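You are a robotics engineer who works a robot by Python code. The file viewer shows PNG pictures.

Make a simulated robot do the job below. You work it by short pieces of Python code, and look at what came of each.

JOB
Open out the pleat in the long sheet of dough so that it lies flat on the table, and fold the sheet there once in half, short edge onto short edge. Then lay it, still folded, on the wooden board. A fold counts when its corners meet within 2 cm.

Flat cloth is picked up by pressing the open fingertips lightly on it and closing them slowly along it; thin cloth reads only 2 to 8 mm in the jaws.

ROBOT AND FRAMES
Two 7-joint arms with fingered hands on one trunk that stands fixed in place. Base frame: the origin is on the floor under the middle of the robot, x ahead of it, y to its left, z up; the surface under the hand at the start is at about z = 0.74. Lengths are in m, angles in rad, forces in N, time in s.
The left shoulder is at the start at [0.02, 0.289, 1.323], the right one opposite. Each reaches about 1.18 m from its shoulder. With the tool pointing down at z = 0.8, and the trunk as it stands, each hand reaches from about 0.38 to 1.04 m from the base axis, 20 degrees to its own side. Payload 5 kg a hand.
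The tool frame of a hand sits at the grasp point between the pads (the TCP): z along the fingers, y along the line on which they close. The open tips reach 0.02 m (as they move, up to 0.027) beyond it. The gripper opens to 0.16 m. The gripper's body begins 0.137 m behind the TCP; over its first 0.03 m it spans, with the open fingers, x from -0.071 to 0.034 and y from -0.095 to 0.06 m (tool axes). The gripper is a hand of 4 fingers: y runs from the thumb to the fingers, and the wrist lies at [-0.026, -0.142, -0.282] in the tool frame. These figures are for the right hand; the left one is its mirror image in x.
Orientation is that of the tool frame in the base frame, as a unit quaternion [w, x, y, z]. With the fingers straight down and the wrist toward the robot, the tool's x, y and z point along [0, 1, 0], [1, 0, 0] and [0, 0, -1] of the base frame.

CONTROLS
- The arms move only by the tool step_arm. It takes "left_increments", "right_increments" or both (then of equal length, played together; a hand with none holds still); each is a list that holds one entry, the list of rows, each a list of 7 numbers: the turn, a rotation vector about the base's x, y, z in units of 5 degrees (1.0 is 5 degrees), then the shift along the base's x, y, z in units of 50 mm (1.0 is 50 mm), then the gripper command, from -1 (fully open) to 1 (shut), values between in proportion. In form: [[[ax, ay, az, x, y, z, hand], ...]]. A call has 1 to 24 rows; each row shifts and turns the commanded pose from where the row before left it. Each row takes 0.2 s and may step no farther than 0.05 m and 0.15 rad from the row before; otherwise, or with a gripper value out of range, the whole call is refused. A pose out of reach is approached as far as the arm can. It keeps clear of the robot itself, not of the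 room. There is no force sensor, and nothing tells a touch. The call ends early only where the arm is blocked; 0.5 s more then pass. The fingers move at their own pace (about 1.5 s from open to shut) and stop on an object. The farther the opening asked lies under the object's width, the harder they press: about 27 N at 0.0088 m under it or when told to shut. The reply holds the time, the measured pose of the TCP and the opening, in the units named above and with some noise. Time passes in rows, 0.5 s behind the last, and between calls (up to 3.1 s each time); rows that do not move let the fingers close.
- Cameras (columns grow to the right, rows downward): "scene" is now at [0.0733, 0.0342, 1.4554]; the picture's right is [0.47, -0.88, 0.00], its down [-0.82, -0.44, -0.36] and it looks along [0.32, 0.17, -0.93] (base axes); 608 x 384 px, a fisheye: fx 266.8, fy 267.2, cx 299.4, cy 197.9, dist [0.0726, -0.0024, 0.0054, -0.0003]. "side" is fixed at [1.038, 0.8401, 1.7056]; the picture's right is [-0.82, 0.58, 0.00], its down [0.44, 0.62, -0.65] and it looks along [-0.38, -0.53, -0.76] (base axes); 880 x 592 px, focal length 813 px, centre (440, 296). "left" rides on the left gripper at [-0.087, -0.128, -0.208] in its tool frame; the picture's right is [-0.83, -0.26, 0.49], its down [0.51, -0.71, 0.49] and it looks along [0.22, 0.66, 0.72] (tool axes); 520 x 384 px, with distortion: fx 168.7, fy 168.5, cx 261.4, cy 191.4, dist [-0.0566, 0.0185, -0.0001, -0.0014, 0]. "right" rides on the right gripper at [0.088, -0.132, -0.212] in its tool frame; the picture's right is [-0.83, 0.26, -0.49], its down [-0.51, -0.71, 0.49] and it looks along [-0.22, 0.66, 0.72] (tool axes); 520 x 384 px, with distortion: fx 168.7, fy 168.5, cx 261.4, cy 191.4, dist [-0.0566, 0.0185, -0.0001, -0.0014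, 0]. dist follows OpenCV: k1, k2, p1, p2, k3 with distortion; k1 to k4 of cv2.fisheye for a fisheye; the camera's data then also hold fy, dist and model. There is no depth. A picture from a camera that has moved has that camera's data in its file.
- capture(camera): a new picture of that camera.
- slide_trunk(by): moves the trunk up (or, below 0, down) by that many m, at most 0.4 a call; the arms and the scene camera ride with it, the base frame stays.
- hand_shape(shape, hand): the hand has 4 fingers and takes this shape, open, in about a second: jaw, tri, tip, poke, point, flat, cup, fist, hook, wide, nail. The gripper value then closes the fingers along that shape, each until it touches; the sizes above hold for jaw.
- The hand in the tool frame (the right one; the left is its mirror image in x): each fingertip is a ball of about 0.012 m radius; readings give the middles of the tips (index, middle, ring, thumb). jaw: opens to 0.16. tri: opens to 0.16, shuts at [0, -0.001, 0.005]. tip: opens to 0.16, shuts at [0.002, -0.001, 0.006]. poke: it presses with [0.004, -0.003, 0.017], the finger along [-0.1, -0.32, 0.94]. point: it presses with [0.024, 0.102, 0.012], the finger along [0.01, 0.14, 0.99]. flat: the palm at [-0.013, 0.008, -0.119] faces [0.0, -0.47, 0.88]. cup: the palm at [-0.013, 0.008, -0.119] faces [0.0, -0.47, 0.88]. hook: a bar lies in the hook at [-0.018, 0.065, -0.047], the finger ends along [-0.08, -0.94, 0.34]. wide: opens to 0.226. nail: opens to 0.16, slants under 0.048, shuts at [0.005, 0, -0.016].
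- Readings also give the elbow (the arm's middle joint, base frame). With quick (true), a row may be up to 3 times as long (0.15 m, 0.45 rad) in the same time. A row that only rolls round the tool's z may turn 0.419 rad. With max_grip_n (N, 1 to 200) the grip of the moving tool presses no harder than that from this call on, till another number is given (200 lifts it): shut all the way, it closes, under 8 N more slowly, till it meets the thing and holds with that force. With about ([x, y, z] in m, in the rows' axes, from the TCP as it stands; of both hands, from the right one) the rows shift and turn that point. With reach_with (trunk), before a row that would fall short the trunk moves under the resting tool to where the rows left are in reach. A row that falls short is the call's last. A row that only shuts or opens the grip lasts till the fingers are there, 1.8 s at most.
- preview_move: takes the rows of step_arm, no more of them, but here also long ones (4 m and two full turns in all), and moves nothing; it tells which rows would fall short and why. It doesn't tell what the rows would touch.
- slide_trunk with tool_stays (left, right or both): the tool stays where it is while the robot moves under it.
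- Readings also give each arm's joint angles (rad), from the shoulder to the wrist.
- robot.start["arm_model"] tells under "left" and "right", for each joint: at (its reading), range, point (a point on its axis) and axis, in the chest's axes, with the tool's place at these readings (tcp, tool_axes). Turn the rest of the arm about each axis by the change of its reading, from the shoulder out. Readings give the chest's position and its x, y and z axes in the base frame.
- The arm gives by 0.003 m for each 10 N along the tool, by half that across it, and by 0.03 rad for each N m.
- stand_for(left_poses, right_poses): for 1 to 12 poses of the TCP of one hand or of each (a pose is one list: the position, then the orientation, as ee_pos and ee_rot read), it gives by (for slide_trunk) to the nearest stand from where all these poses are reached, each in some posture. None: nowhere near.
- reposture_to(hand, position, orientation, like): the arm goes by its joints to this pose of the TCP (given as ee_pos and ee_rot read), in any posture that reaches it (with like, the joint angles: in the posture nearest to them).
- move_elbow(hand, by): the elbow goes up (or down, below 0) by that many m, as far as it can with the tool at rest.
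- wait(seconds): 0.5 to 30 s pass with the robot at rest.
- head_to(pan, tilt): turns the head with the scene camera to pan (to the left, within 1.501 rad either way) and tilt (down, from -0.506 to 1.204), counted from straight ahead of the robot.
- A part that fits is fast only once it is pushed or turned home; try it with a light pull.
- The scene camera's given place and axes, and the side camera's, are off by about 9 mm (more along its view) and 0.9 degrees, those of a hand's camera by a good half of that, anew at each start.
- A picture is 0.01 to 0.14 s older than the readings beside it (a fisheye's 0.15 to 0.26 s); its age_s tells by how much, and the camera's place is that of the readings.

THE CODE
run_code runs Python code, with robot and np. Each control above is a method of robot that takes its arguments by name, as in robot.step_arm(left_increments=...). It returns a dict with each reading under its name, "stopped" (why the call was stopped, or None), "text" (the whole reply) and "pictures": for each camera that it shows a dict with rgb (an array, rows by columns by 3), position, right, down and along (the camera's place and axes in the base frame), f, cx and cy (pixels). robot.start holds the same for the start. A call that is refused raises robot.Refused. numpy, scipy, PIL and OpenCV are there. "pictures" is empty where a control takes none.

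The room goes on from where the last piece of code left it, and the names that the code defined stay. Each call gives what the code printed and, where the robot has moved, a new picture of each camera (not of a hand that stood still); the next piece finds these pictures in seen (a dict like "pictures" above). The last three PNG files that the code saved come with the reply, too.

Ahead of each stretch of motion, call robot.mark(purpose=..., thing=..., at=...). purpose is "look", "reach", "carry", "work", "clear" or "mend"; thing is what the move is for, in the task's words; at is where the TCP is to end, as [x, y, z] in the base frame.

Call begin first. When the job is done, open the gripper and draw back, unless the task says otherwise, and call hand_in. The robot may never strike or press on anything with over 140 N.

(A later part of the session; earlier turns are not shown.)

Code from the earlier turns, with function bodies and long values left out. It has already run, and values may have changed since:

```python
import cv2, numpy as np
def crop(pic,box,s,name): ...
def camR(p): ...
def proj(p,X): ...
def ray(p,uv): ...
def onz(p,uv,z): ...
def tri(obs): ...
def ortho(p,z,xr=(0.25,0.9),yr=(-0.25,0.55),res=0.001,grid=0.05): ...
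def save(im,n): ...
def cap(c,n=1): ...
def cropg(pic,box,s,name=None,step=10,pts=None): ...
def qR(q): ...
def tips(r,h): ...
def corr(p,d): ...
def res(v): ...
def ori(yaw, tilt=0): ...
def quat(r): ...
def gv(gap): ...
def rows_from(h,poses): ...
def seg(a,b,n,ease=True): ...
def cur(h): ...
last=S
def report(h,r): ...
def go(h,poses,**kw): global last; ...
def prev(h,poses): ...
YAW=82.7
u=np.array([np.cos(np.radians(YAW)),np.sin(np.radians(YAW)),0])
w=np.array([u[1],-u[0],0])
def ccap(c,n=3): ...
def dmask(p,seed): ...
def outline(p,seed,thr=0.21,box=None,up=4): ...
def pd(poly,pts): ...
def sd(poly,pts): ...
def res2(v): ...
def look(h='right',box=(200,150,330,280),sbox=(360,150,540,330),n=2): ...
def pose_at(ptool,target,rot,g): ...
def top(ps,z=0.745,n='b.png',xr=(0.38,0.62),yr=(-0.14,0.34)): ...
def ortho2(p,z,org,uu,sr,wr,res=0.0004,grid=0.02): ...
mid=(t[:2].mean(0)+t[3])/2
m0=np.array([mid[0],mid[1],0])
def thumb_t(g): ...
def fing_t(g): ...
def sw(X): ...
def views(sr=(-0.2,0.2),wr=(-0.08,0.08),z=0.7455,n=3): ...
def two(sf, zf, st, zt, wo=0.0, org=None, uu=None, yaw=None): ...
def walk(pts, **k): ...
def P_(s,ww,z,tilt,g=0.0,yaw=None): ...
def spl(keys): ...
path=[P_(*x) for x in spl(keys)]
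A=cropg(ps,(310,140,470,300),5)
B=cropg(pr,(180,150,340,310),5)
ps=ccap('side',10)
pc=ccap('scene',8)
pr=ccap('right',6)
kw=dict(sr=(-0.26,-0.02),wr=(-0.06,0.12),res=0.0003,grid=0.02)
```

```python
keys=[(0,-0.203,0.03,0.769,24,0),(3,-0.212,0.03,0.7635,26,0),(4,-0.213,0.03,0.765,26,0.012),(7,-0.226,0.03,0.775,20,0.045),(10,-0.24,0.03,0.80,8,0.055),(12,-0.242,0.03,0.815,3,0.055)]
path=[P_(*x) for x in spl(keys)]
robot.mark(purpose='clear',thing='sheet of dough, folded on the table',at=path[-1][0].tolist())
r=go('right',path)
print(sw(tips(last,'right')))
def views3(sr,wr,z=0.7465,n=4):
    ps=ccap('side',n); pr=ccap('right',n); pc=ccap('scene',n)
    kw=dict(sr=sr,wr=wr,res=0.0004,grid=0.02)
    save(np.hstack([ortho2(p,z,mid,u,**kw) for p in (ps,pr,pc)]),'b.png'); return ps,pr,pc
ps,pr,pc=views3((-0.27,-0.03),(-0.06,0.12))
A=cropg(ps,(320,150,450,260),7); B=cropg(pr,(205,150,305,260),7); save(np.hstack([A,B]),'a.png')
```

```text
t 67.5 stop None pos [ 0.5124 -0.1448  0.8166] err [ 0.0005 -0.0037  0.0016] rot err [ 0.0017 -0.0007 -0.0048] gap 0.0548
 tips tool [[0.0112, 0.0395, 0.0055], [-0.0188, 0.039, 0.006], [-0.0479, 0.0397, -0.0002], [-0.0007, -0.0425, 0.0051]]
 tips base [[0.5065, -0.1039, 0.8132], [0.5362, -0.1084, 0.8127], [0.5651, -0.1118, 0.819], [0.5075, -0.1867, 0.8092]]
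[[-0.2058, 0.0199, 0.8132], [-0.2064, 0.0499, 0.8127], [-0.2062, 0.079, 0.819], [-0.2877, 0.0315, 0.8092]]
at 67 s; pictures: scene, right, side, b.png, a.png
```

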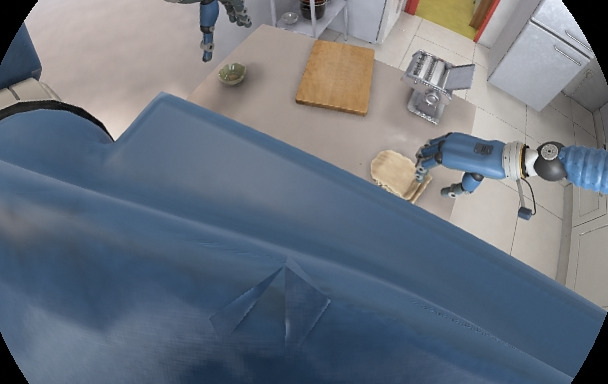

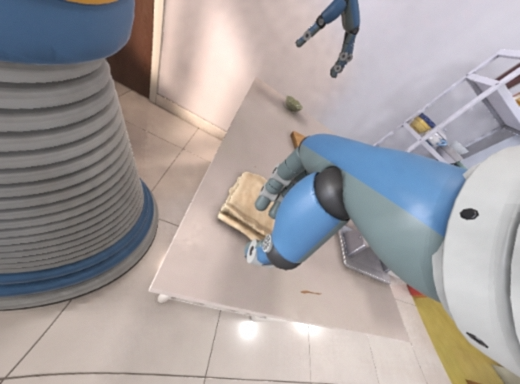

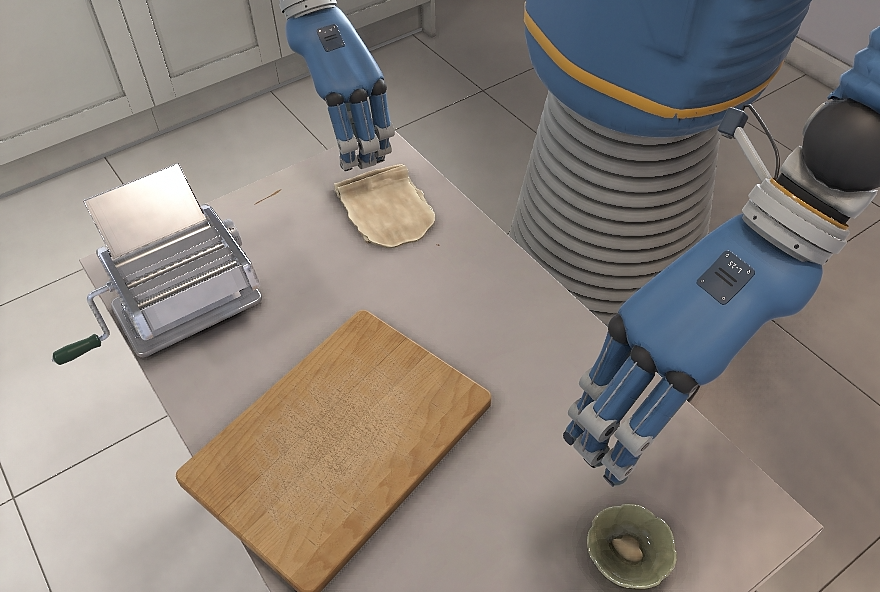

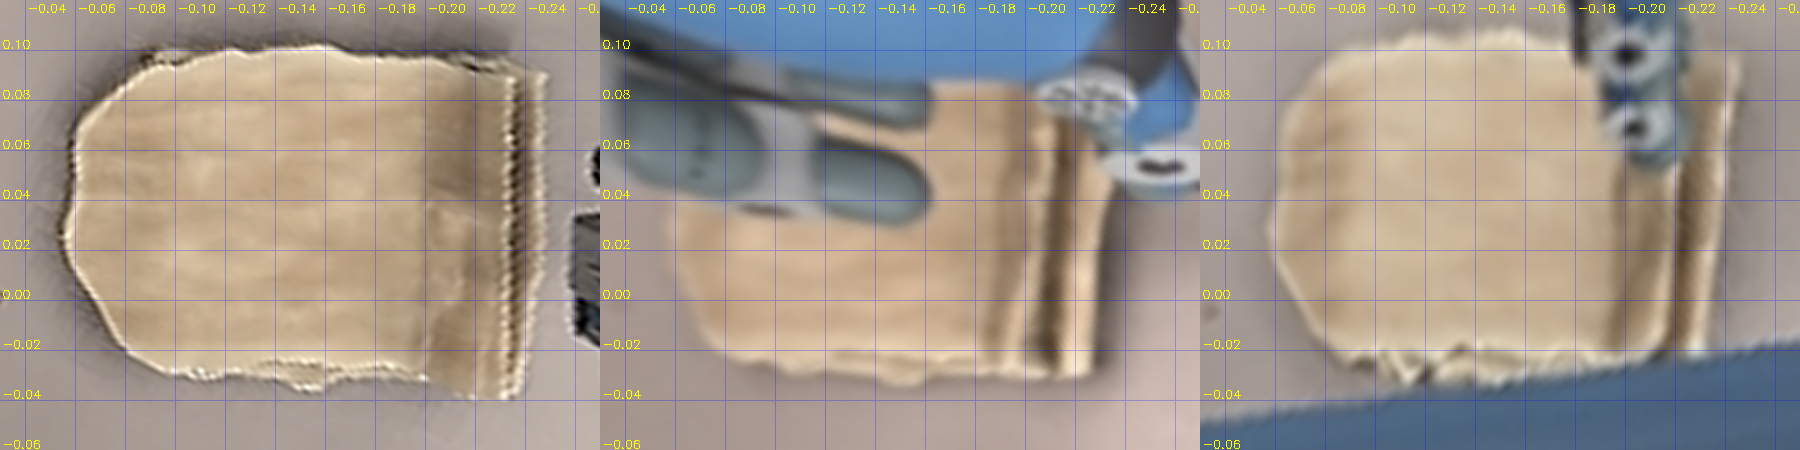

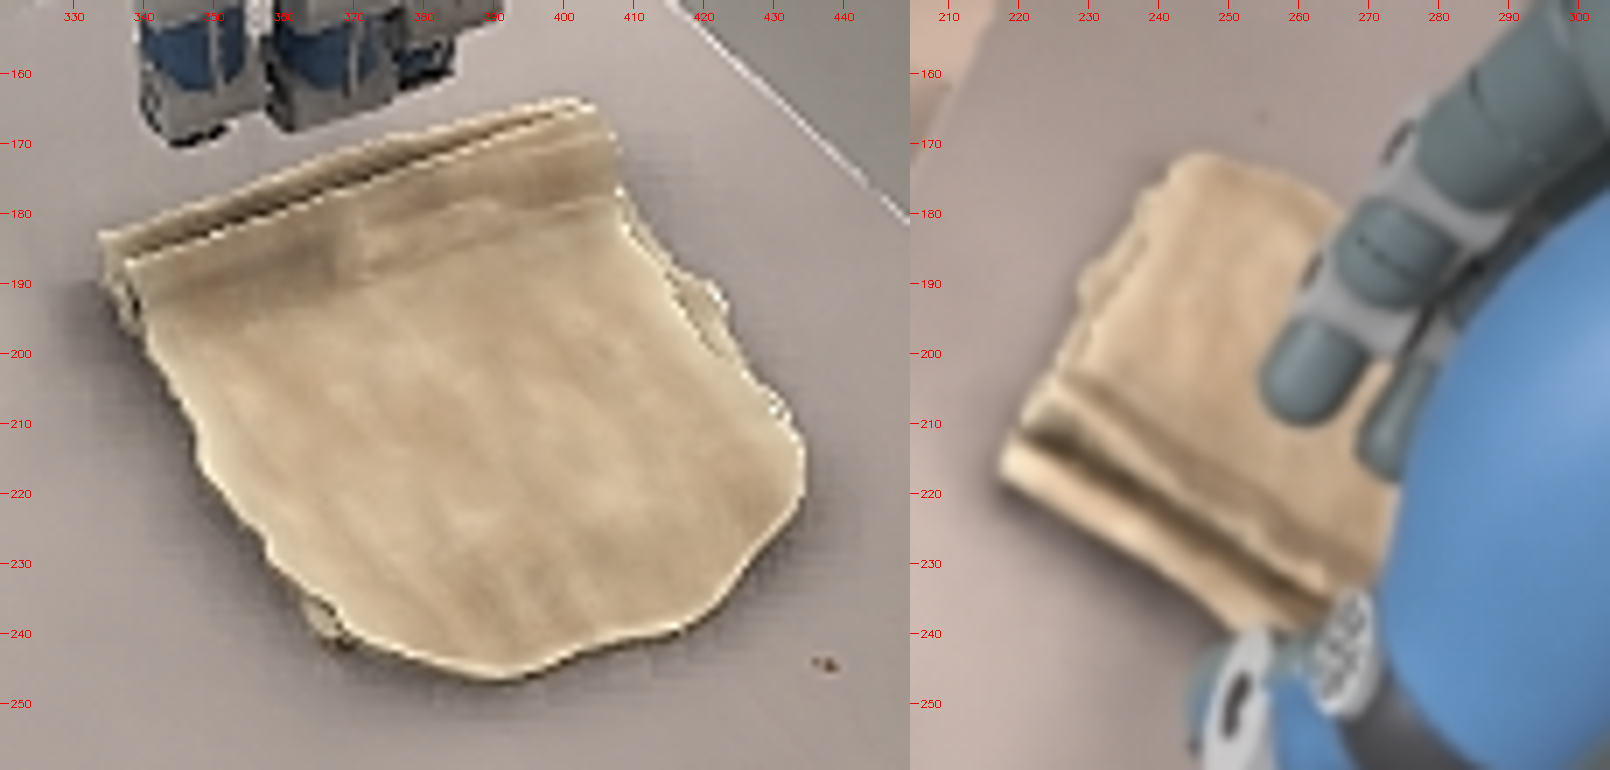

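```python
WO=0.034
def fpose(s,z,tilt=-9,g=0.06,wo=None): return pose_at(fing_t(g),m0+u*s+w*(WO if wo is None else wo)+[0,0,z],ori(YAW,tilt),g)
a=cur('right'); b=fpose(-0.18,0.778); c=fpose(-0.18,0.7575); d=fpose(-0.15,0.7575)
robot.mark(purpose='mend',thing='tuck at the fold of the sheet of dough',at=d[0].tolist())
r=go('right',seg(a,b,3,False)+seg(b,c,3)+[c]+seg(c,d,7,False))
print(sw(tips(last,'right')))
ps,pr,pc=views3((-0.26,-0.0),(-0.06,0.12))
A=cropg(ps,(320,155,460,265),7); B=cropg(pr,(205,170,295,280),7); save(np.hstack([A,B]),'a.png')
```

```text
t 70.7 stop None pos [ 0.5173 -0.093   0.774 ] err [-0.0011 -0.0029  0.0037] rot err [ 0.0029  0.0037 -0.0014] gap 0.0599
 tips tool [[0.0105, 0.0424, 0.0064], [-0.0191, 0.0419, 0.0053], [-0.0483, 0.0427, -0.0004], [0.0006, -0.0439, 0.0055]]
 tips base [[0.5121, -0.0511, 0.7612], [0.5414, -0.0552, 0.7622], [0.5706, -0.0573, 0.7676], [0.511, -0.1368, 0.7753]]
[[-0.1526, 0.0187, 0.7612], [-0.153, 0.0483, 0.7622], [-0.1514, 0.0776, 0.7676], [-0.2378, 0.0286, 0.7753]]
at 71 s; pictures: scene, right, side, b.png, a.png
```

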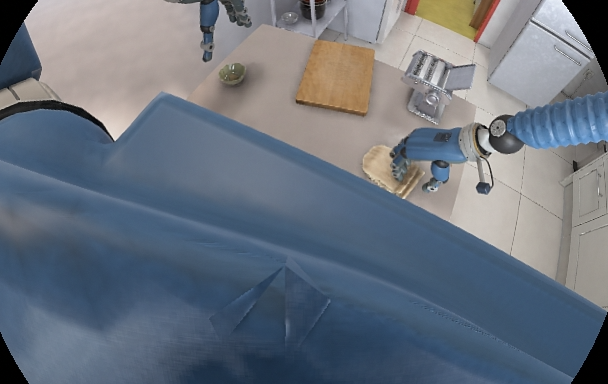

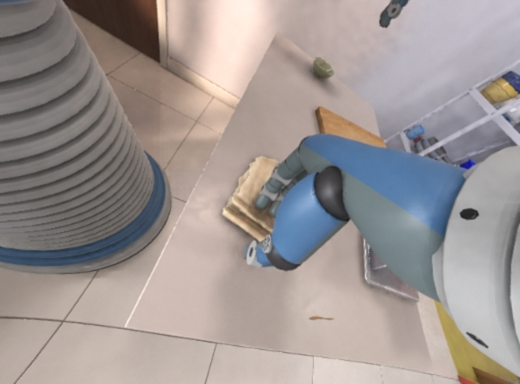

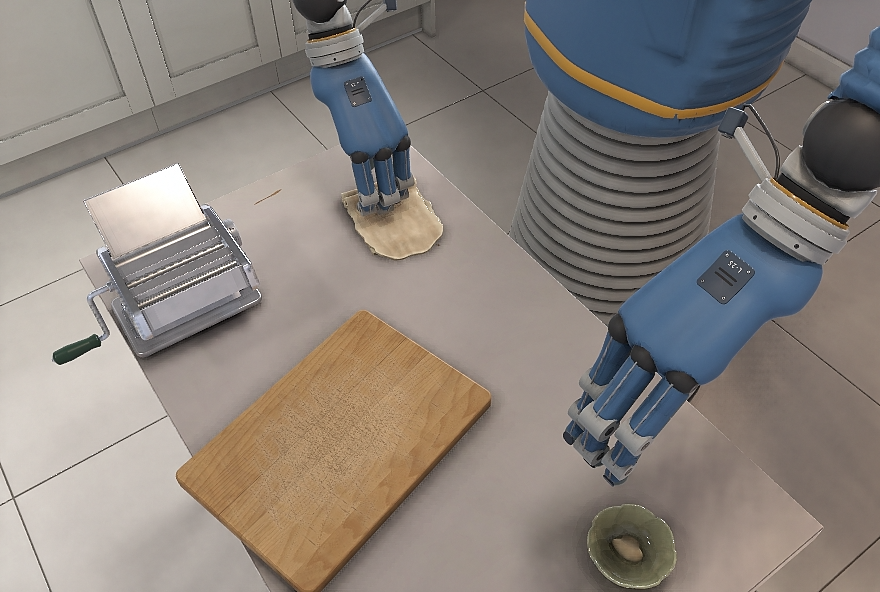

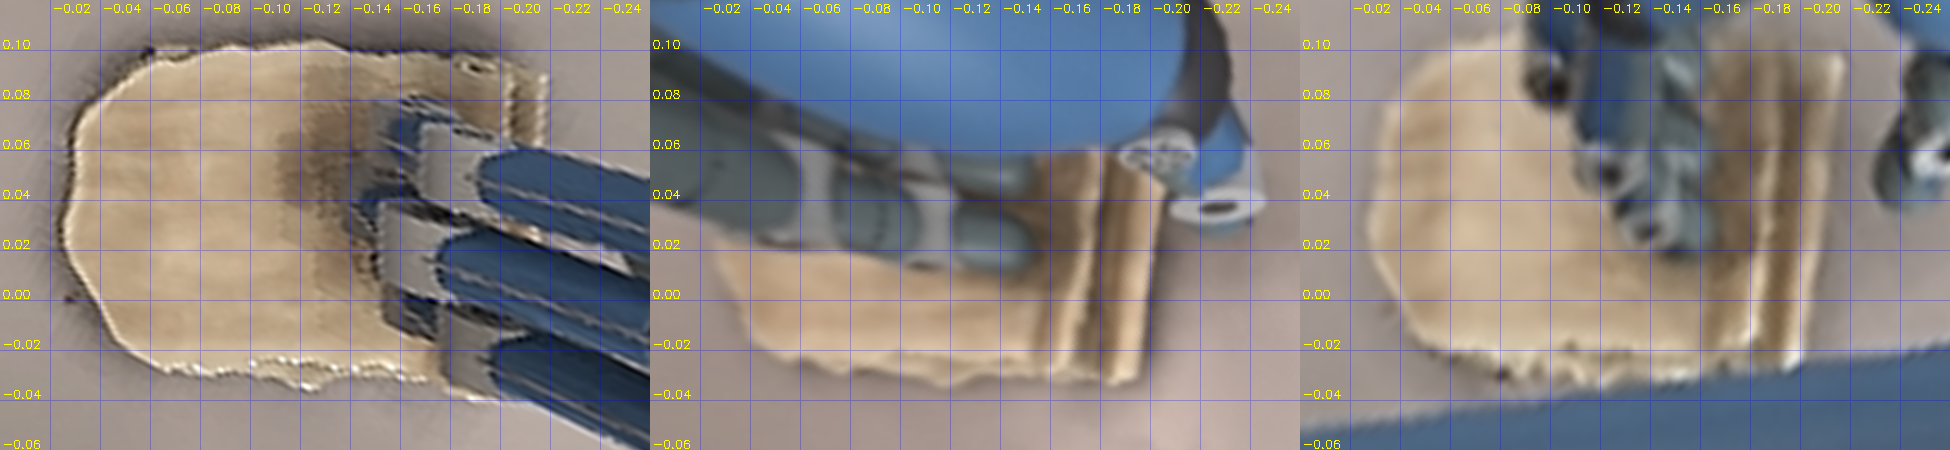

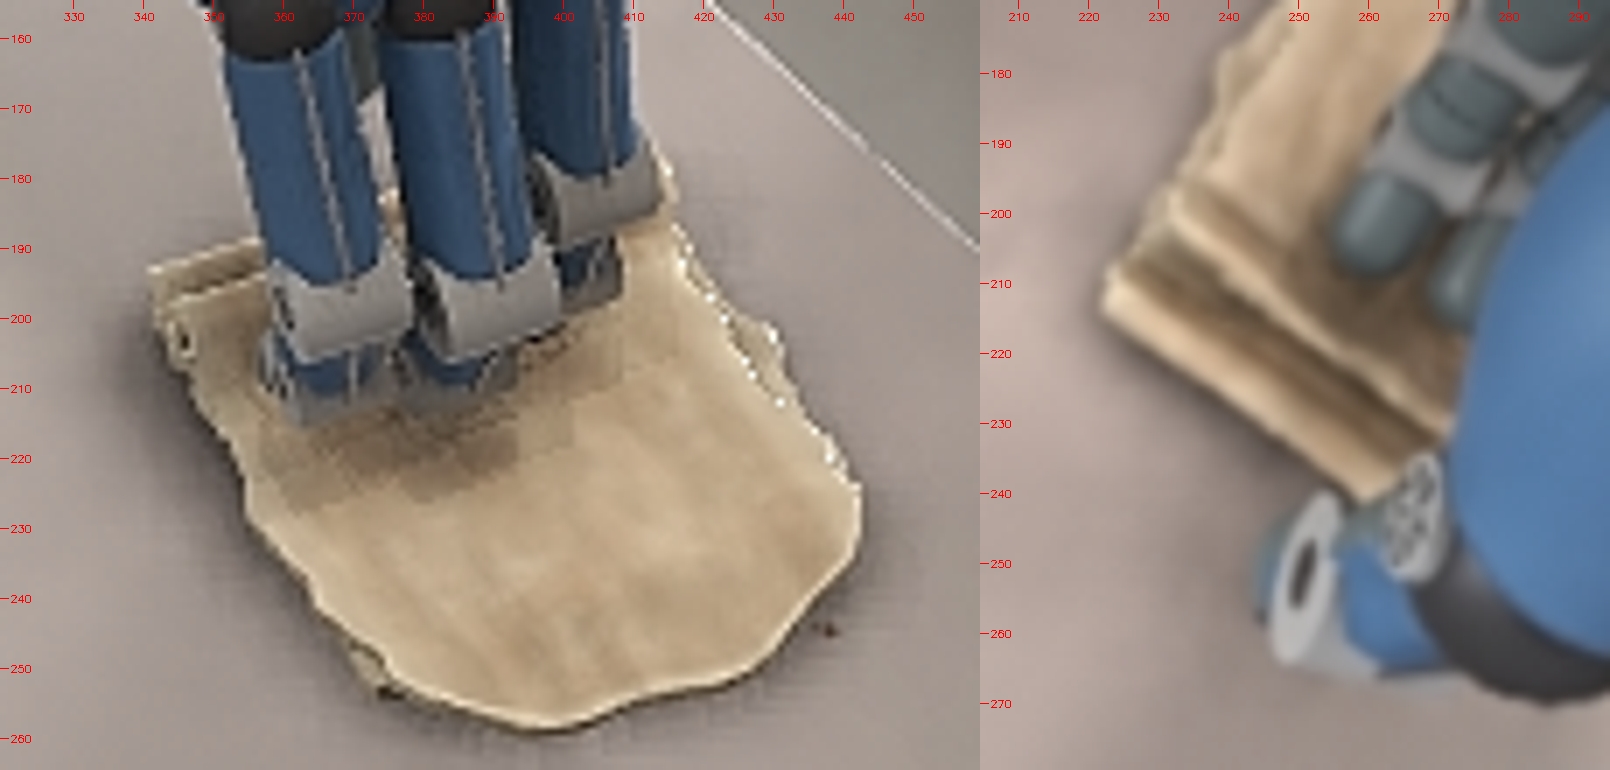

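```python
a=cur('right'); b=fpose(-0.1505,0.7600); c=fpose(-0.166,0.7597)
robot.mark(purpose='mend',thing='upper layer of the folded sheet of dough',at=c[0].tolist())
r=go('right',[b,b]+seg(b,c,5,False))
print(sw(tips(last,'right')))
ps,pr,pc=views3((-0.26,-0.0),(-0.06,0.12))
A=cropg(ps,(320,155,460,265),7); B=cropg(pr,(205,170,295,280),7); save(np.hstack([A,B]),'a.png')
```

```text
t 72.4 stop None pos [ 0.5157 -0.1081  0.7741] err [-0.0007 -0.0022  0.0016] rot err [0.0049 0.0038 0.0006] gap 0.0611
 tips tool [[0.0105, 0.0424, 0.0064], [-0.0191, 0.0419, 0.0053], [-0.0483, 0.0427, -0.0004], [0.0006, -0.0439, 0.0055]]
 tips base [[0.5104, -0.0662, 0.7614], [0.5397, -0.0702, 0.7624], [0.5689, -0.0723, 0.7678], [0.5095, -0.1519, 0.7753]]
[[-0.1678, 0.019, 0.7614], [-0.1681, 0.0486, 0.7624], [-0.1665, 0.0778, 0.7678], [-0.253, 0.029, 0.7753]]
at 72 s; pictures: scene, right, side, b.png, a.png
```

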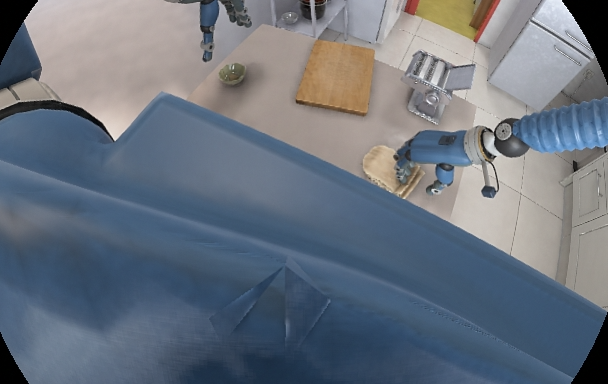

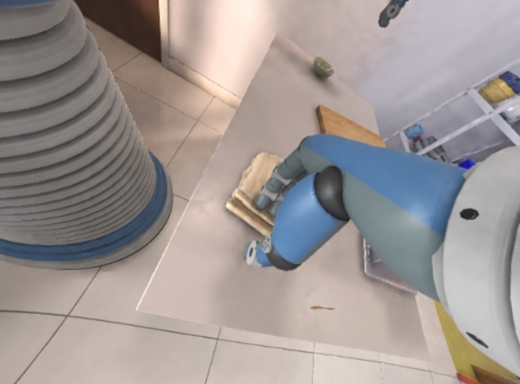

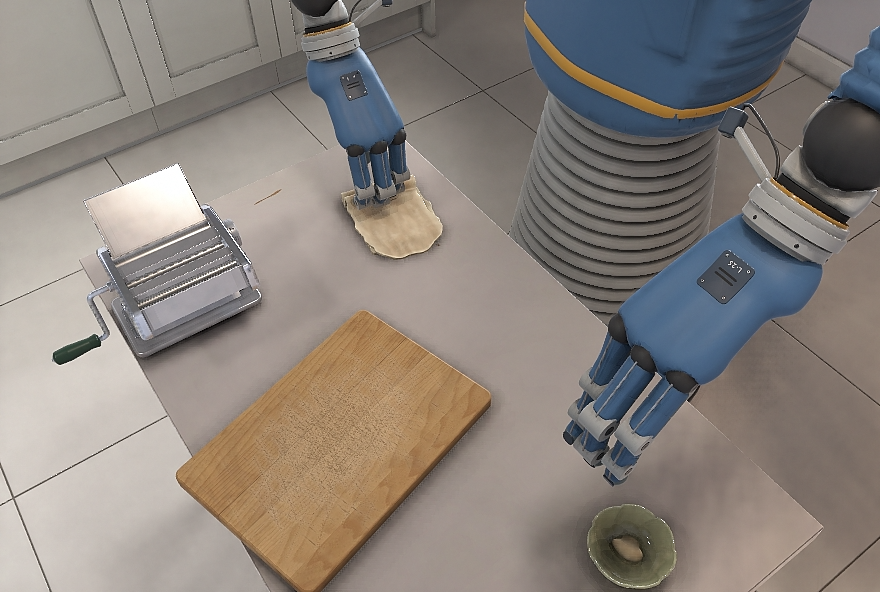

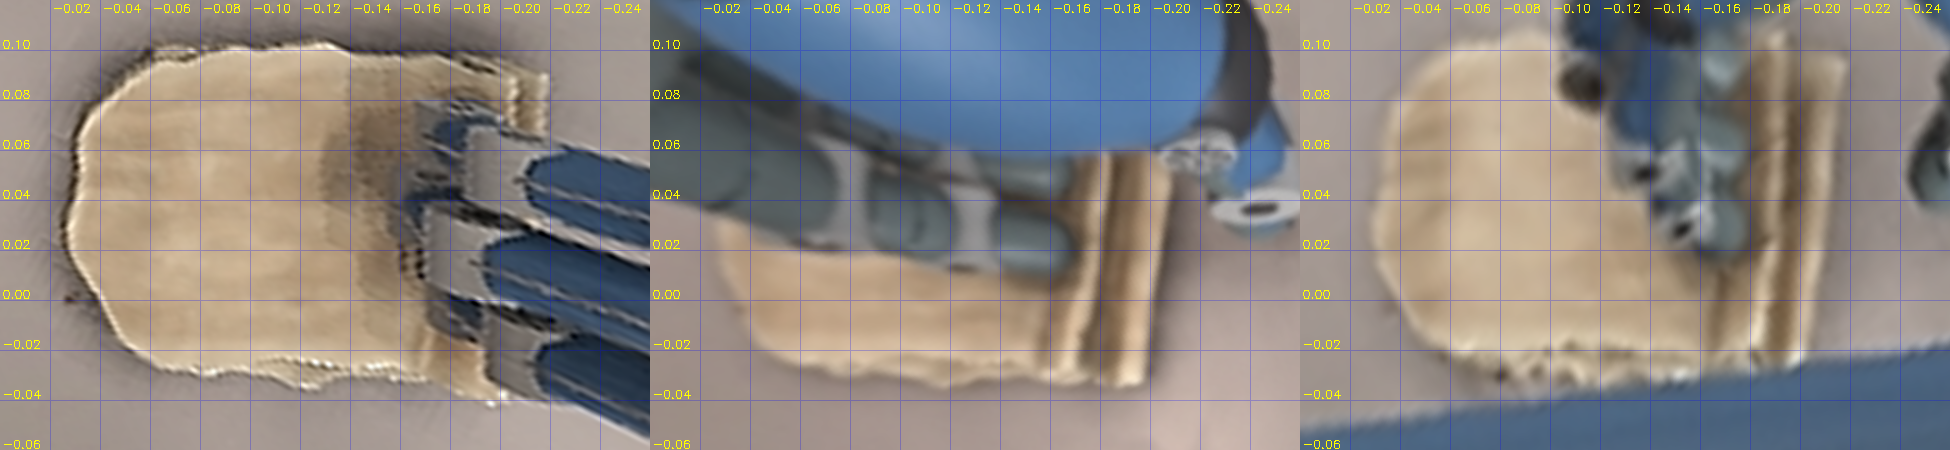

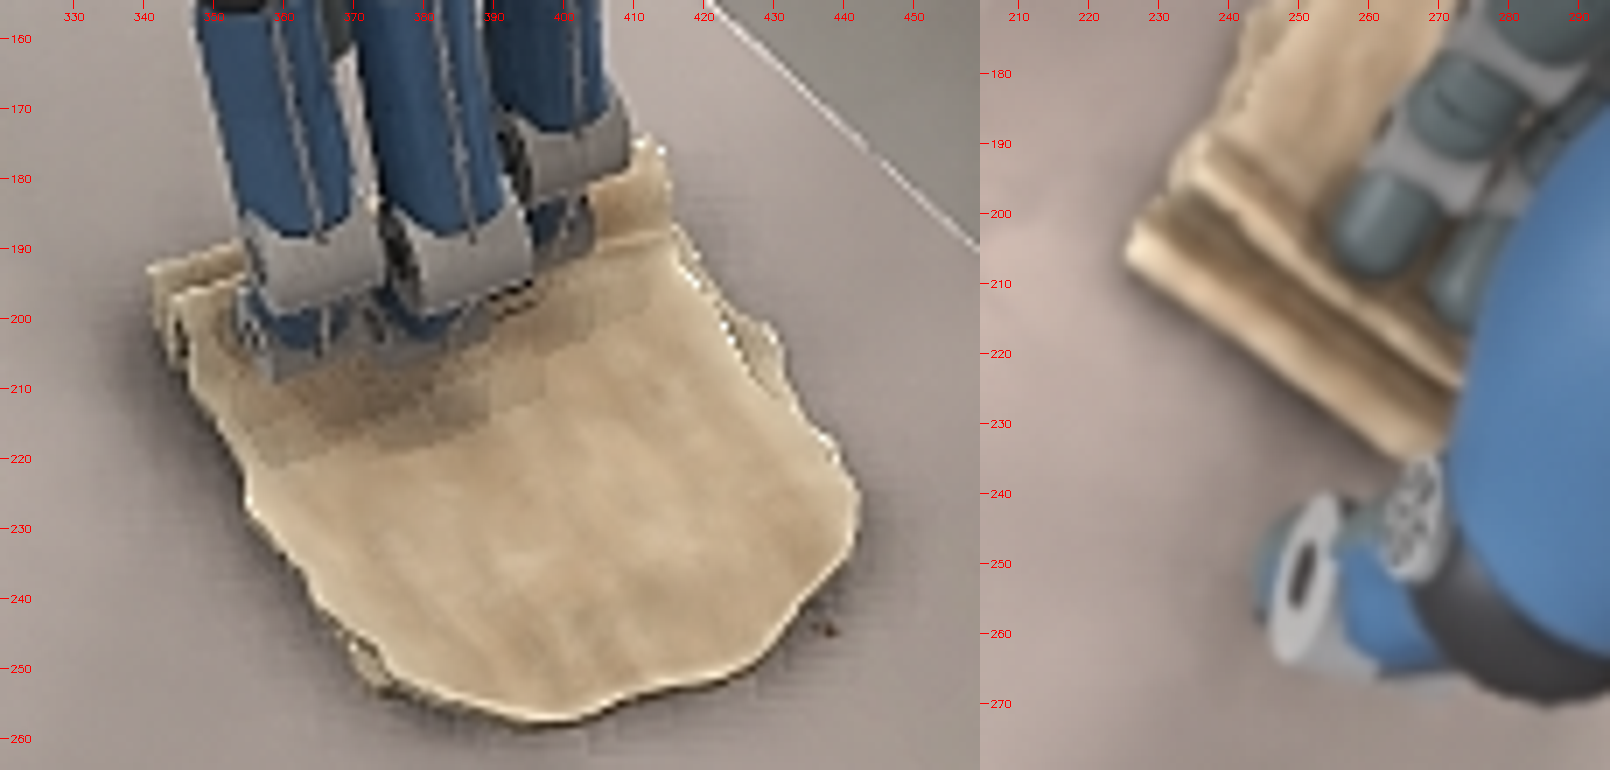

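```python
K=dict(wo=0.033)
s0=(-0.166,0.7597,-0.2515,0.7735)
s1=(-0.155,0.767,-0.225,0.785); s2=(-0.148,0.767,-0.197,0.781); s3=(-0.148,0.7575,-0.197,0.7595); s4=(-0.148,0.7575,-0.219,0.7585)
robot.mark(purpose='mend',thing='tuck at the fold of the sheet of dough',at=two(*s4,**K)[0].tolist())
r=go('right',walk([(0,s0),(2,s1),(3,s2),(4,s3),(1,s3),(7,s4)],**K))
print(sw(tips(last,'right')))
ps,pr,pc=views3((-0.26,-0.0),(-0.06,0.12))
A=cropg(ps,(320,155,460,265),7); B=cropg(pr,(205,170,295,280),7); save(np.hstack([A,B]),'a.png')
```

```text
t 76.4 stop None pos [ 0.5198 -0.085   0.7676] err [-0.0006 -0.0026  0.004 ] rot err [ 0.0043 -0.0019  0.0033] gap 0.0454
 tips tool [[0.0107, 0.0385, 0.0066], [-0.0193, 0.0371, 0.0076], [-0.0486, 0.0352, 0.0002], [-0.0011, -0.0367, 0.005]]
 tips base [[0.514, -0.0454, 0.7614], [0.5436, -0.0505, 0.7604], [0.5724, -0.0561, 0.7678], [0.5164, -0.1215, 0.7622]]
[[-0.1468, 0.0199, 0.7614], [-0.1481, 0.0499, 0.7604], [-0.15, 0.0792, 0.7678], [-0.222, 0.0319, 0.7622]]
at 76 s; pictures: scene, right, side, b.png, a.png
```

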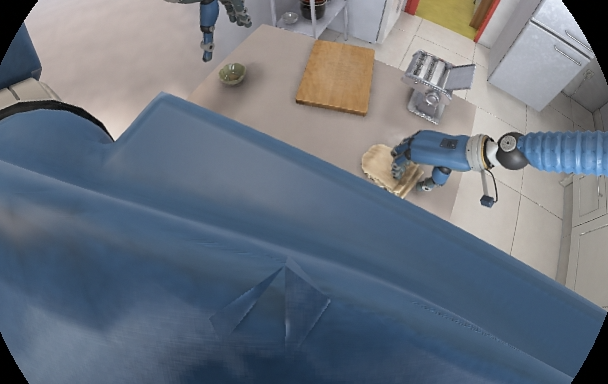

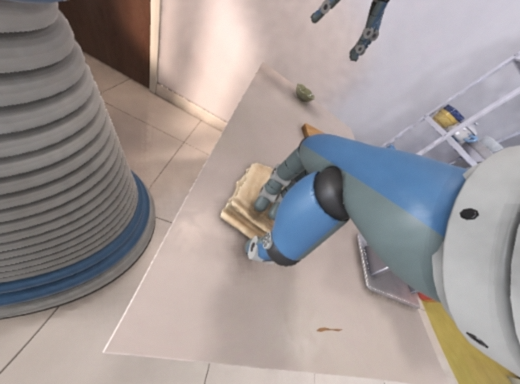

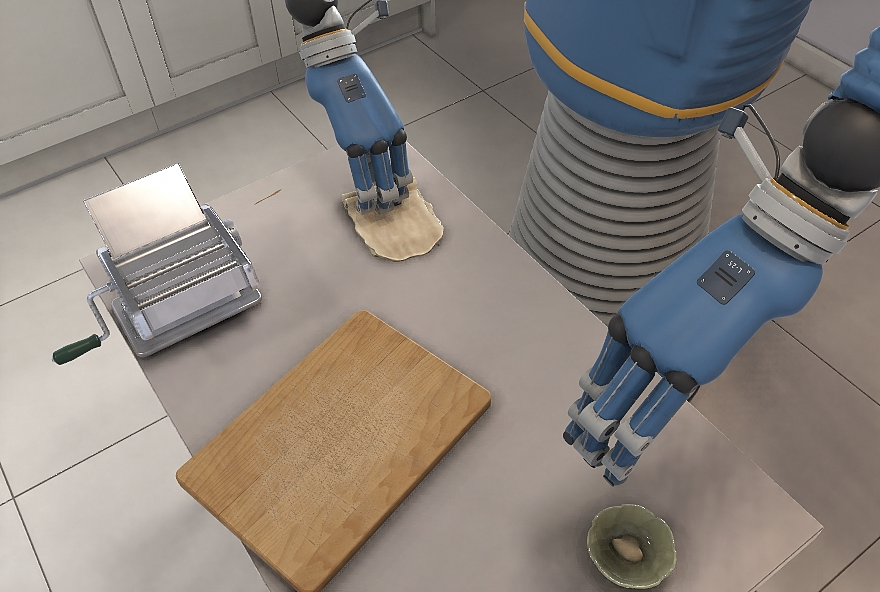

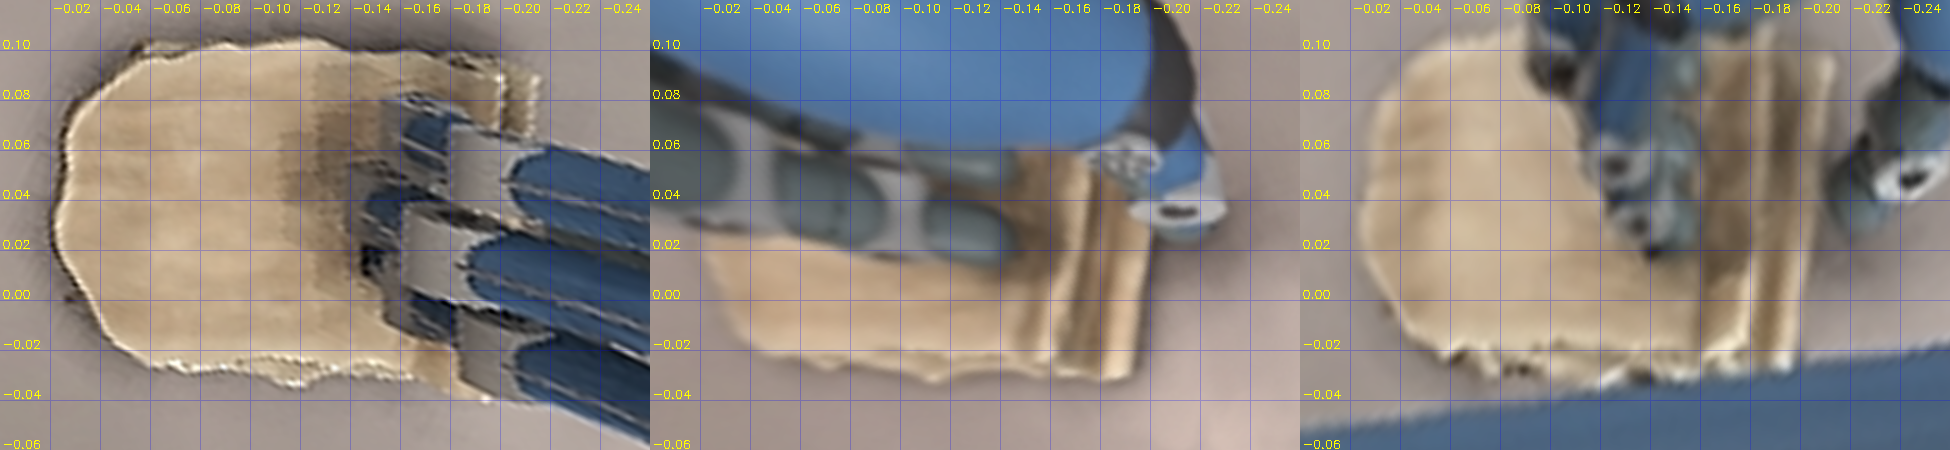

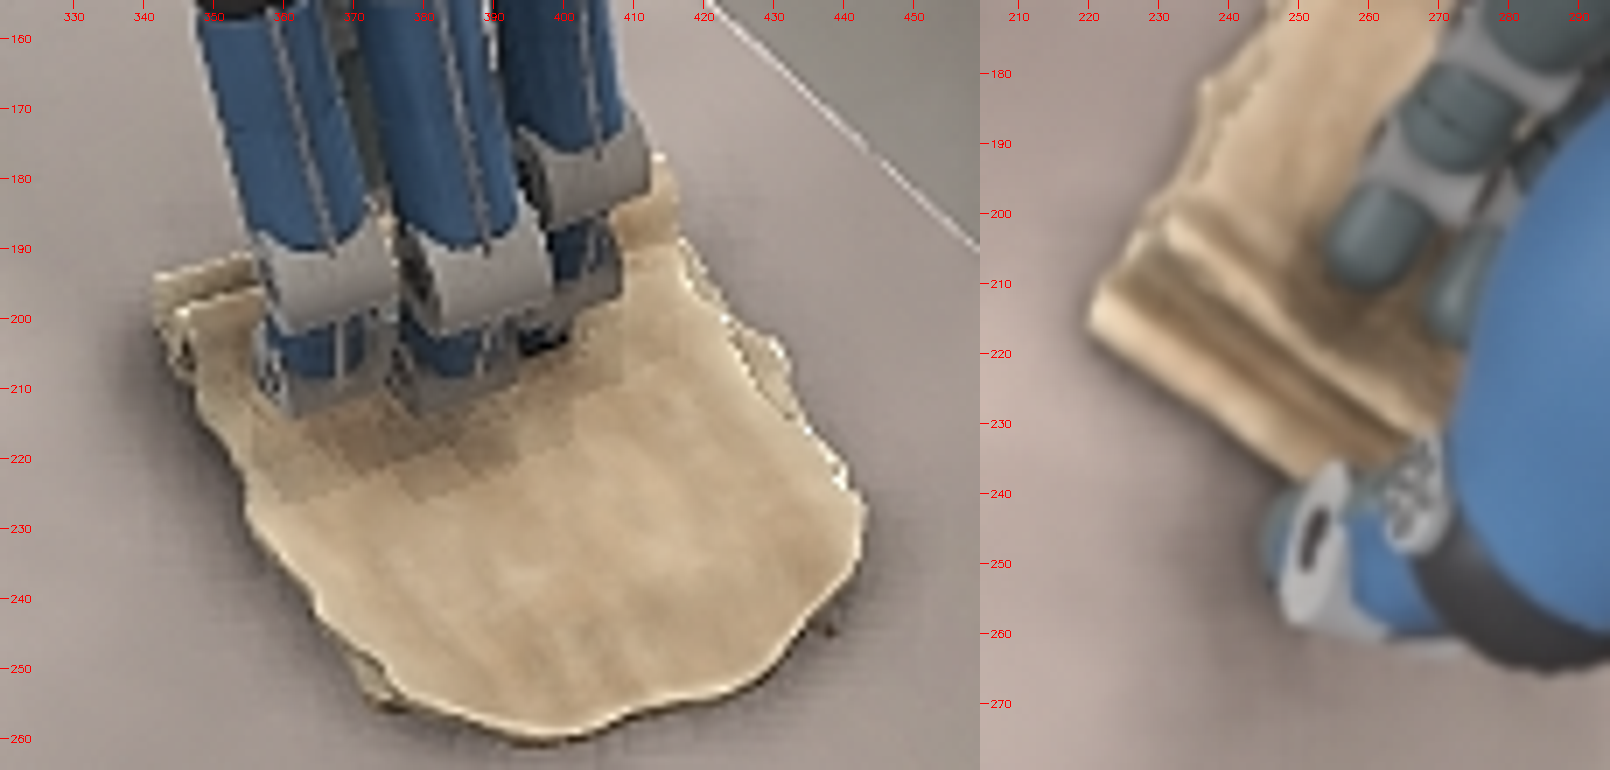

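```python
t1=(-0.150,0.766,-0.219,0.777); t2=(-0.150,0.766,-0.194,0.777); t3=(-0.150,0.7572,-0.194,0.7578); t4=(-0.126,0.7572,-0.194,0.7578)
robot.mark(purpose='mend',thing='tuck at the fold of the sheet of dough',at=two(*t4,**K)[0].tolist())
r=go('right',walk([(0,s4),(2,t1),(3,t2),(4,t3),(1,t3),(8,t4)],**K))
print(sw(tips(last,'right')))
ps,pr,pc=views3((-0.24,0.02),(-0.06,0.12))
A=cropg(ps,(325,165,465,275),7); B=cropg(pr,(205,170,295,280),7); save(np.hstack([A,B]),'a.png')
```

```text
t 80.7 stop None pos [ 0.5227 -0.0615  0.7651] err [-0.0007 -0.0023  0.002 ] rot err [ 0.0103  0.0001 -0.0007] gap 0.0389
 tips tool [[0.0112, 0.029, 0.0066], [-0.0189, 0.0301, 0.005], [-0.0487, 0.0265, 0.0012], [0.0003, -0.0265, 0.0033]]
 tips base [[0.5153, -0.0312, 0.7592], [0.5453, -0.034, 0.7607], [0.5744, -0.0414, 0.7644], [0.519, -0.0877, 0.7612]]
[[-0.1325, 0.0194, 0.7592], [-0.1314, 0.0495, 0.7607], [-0.1351, 0.0793, 0.7644], [-0.1881, 0.0303, 0.7612]]
at 81 s; pictures: scene, right, side, b.png, a.png
```

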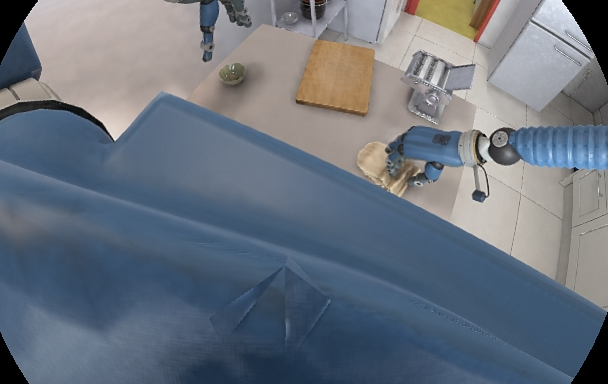

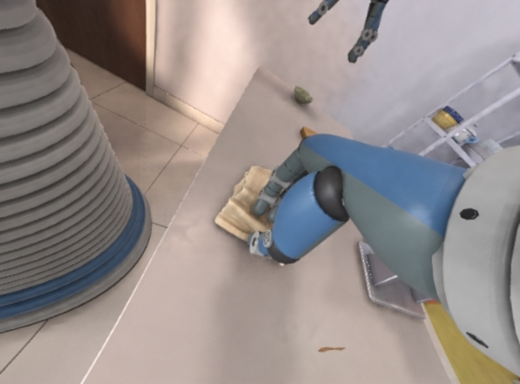

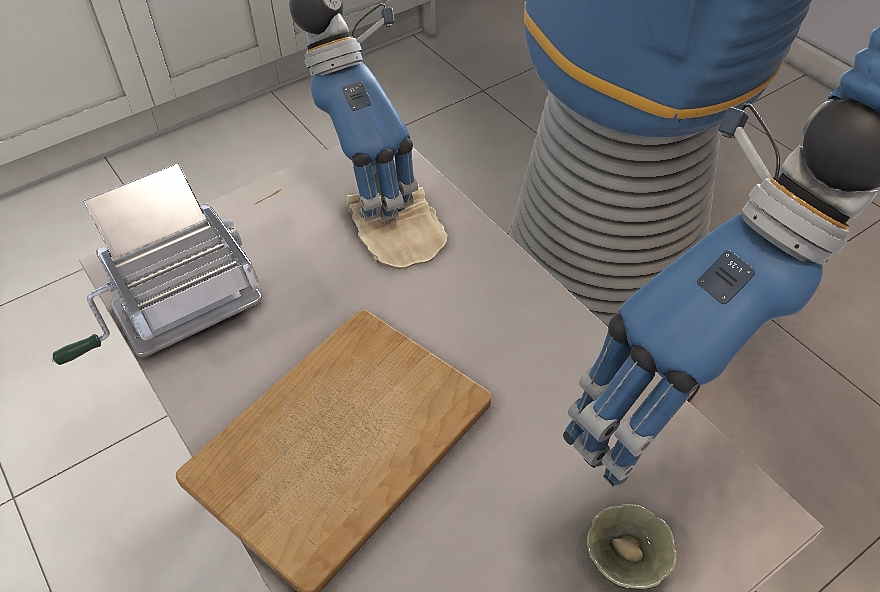

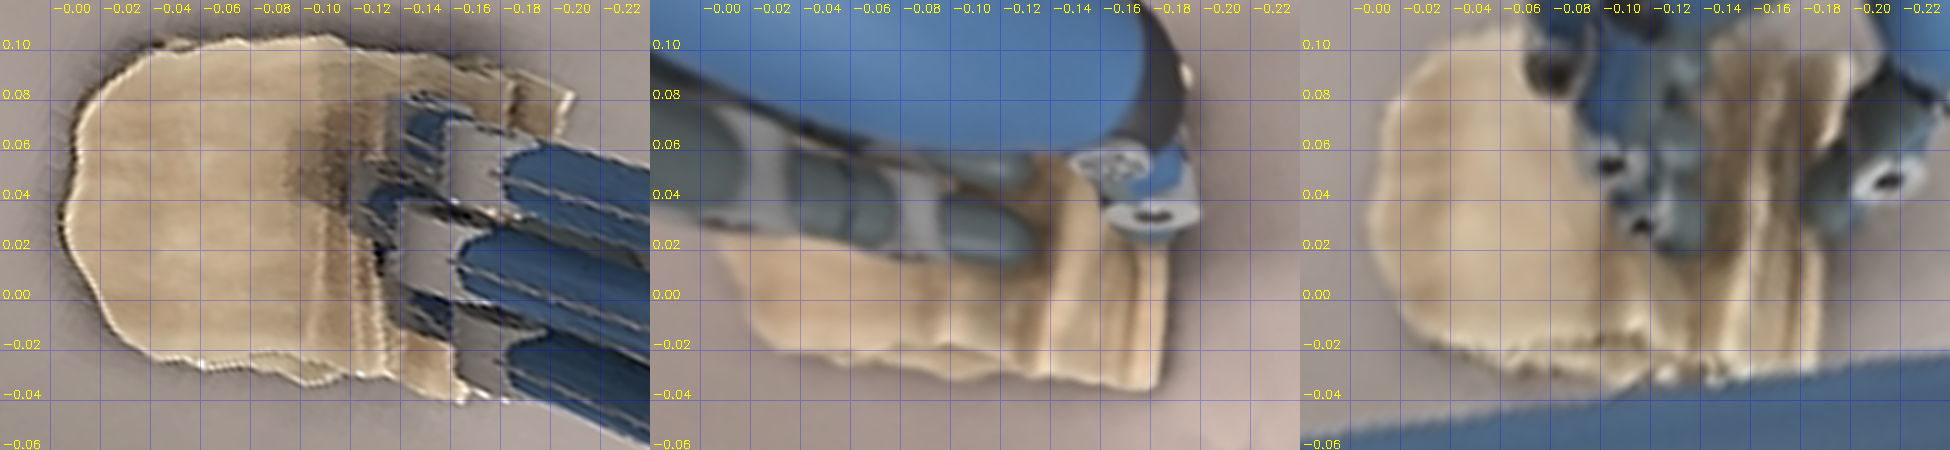

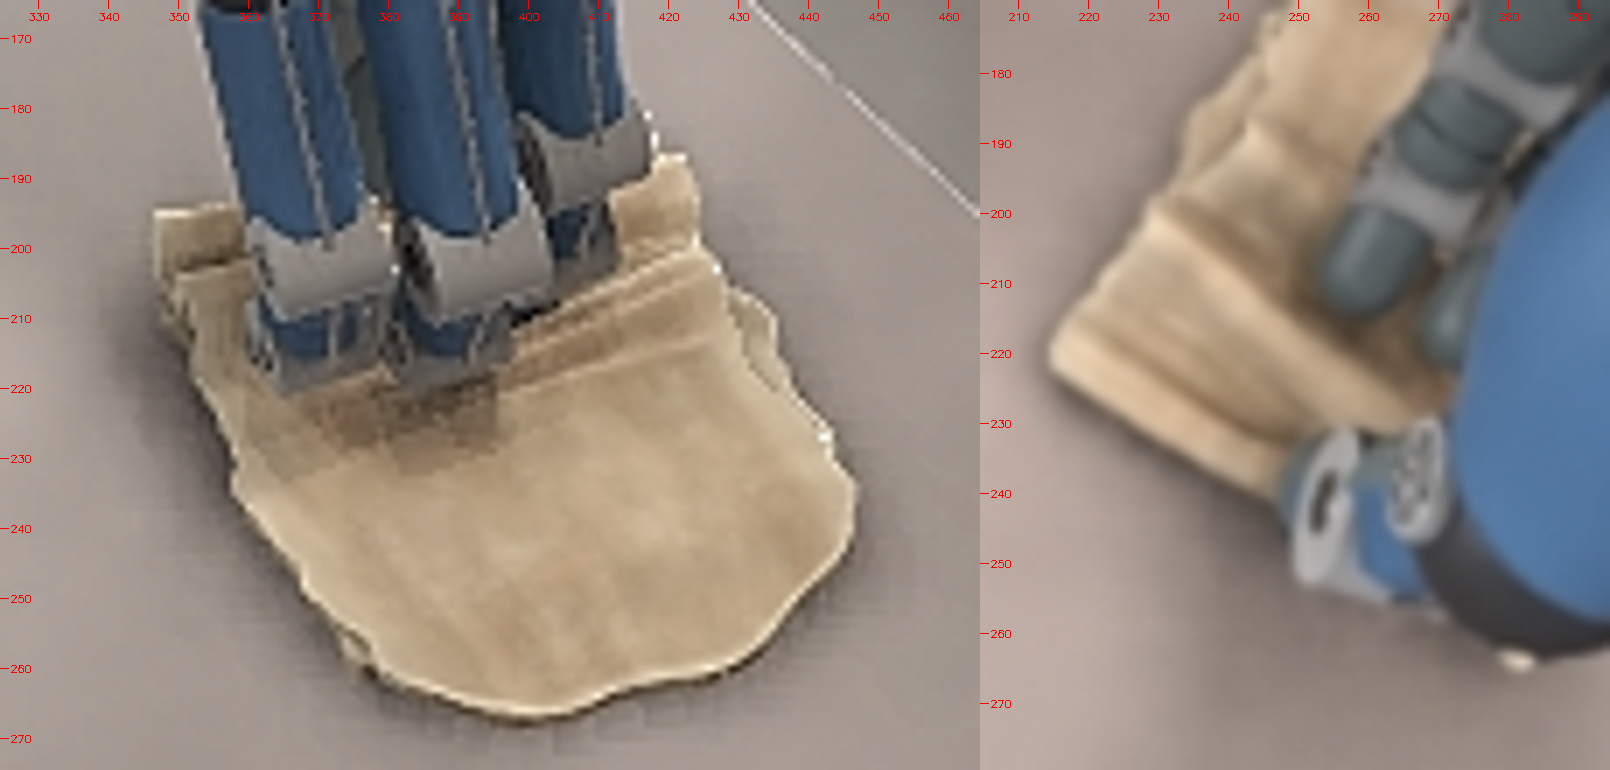

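```python
v1=(-0.124,0.770,-0.192,0.783); v2=(-0.120,0.770,-0.171,0.786); v3=(-0.120,0.7565,-0.171,0.7585); v4=(-0.120,0.7565,-0.207,0.758)
robot.mark(purpose='mend',thing='tuck at the fold of the sheet of dough',at=two(*v4,**K)[0].tolist())
r=go('right',walk([(0,t4),(3,v1),(2,v2),(1,v2),(4,v3),(1,v3),(10,v4)],**K))
print(sw(tips(last,'right')))
ps,pr,pc=views3((-0.24,0.02),(-0.06,0.12))
A=cropg(ps,(325,165,465,275),7); B=cropg(pr,(205,170,295,280),7); save(np.hstack([A,B]),'a.png')
```

```text
t 85.5 stop None pos [ 0.5226 -0.0641  0.7664] err [-0.0004 -0.0015  0.0036] rot err [ 0.0051 -0.0004 -0.0007] gap 0.0633
 tips tool [[0.011, 0.0466, 0.0074], [-0.0205, 0.0462, 0.0073], [-0.0487, 0.0437, 0.0009], [-0.0001, -0.0441, 0.0052]]
 tips base [[0.5176, -0.0164, 0.7592], [0.5488, -0.0209, 0.7593], [0.5765, -0.027, 0.7657], [0.5171, -0.1078, 0.761]]
[[-0.1176, 0.0198, 0.7592], [-0.118, 0.0513, 0.7593], [-0.1206, 0.0795, 0.7657], [-0.2083, 0.0309, 0.761]]
at 86 s; pictures: scene, right, side, b.png, a.png
```

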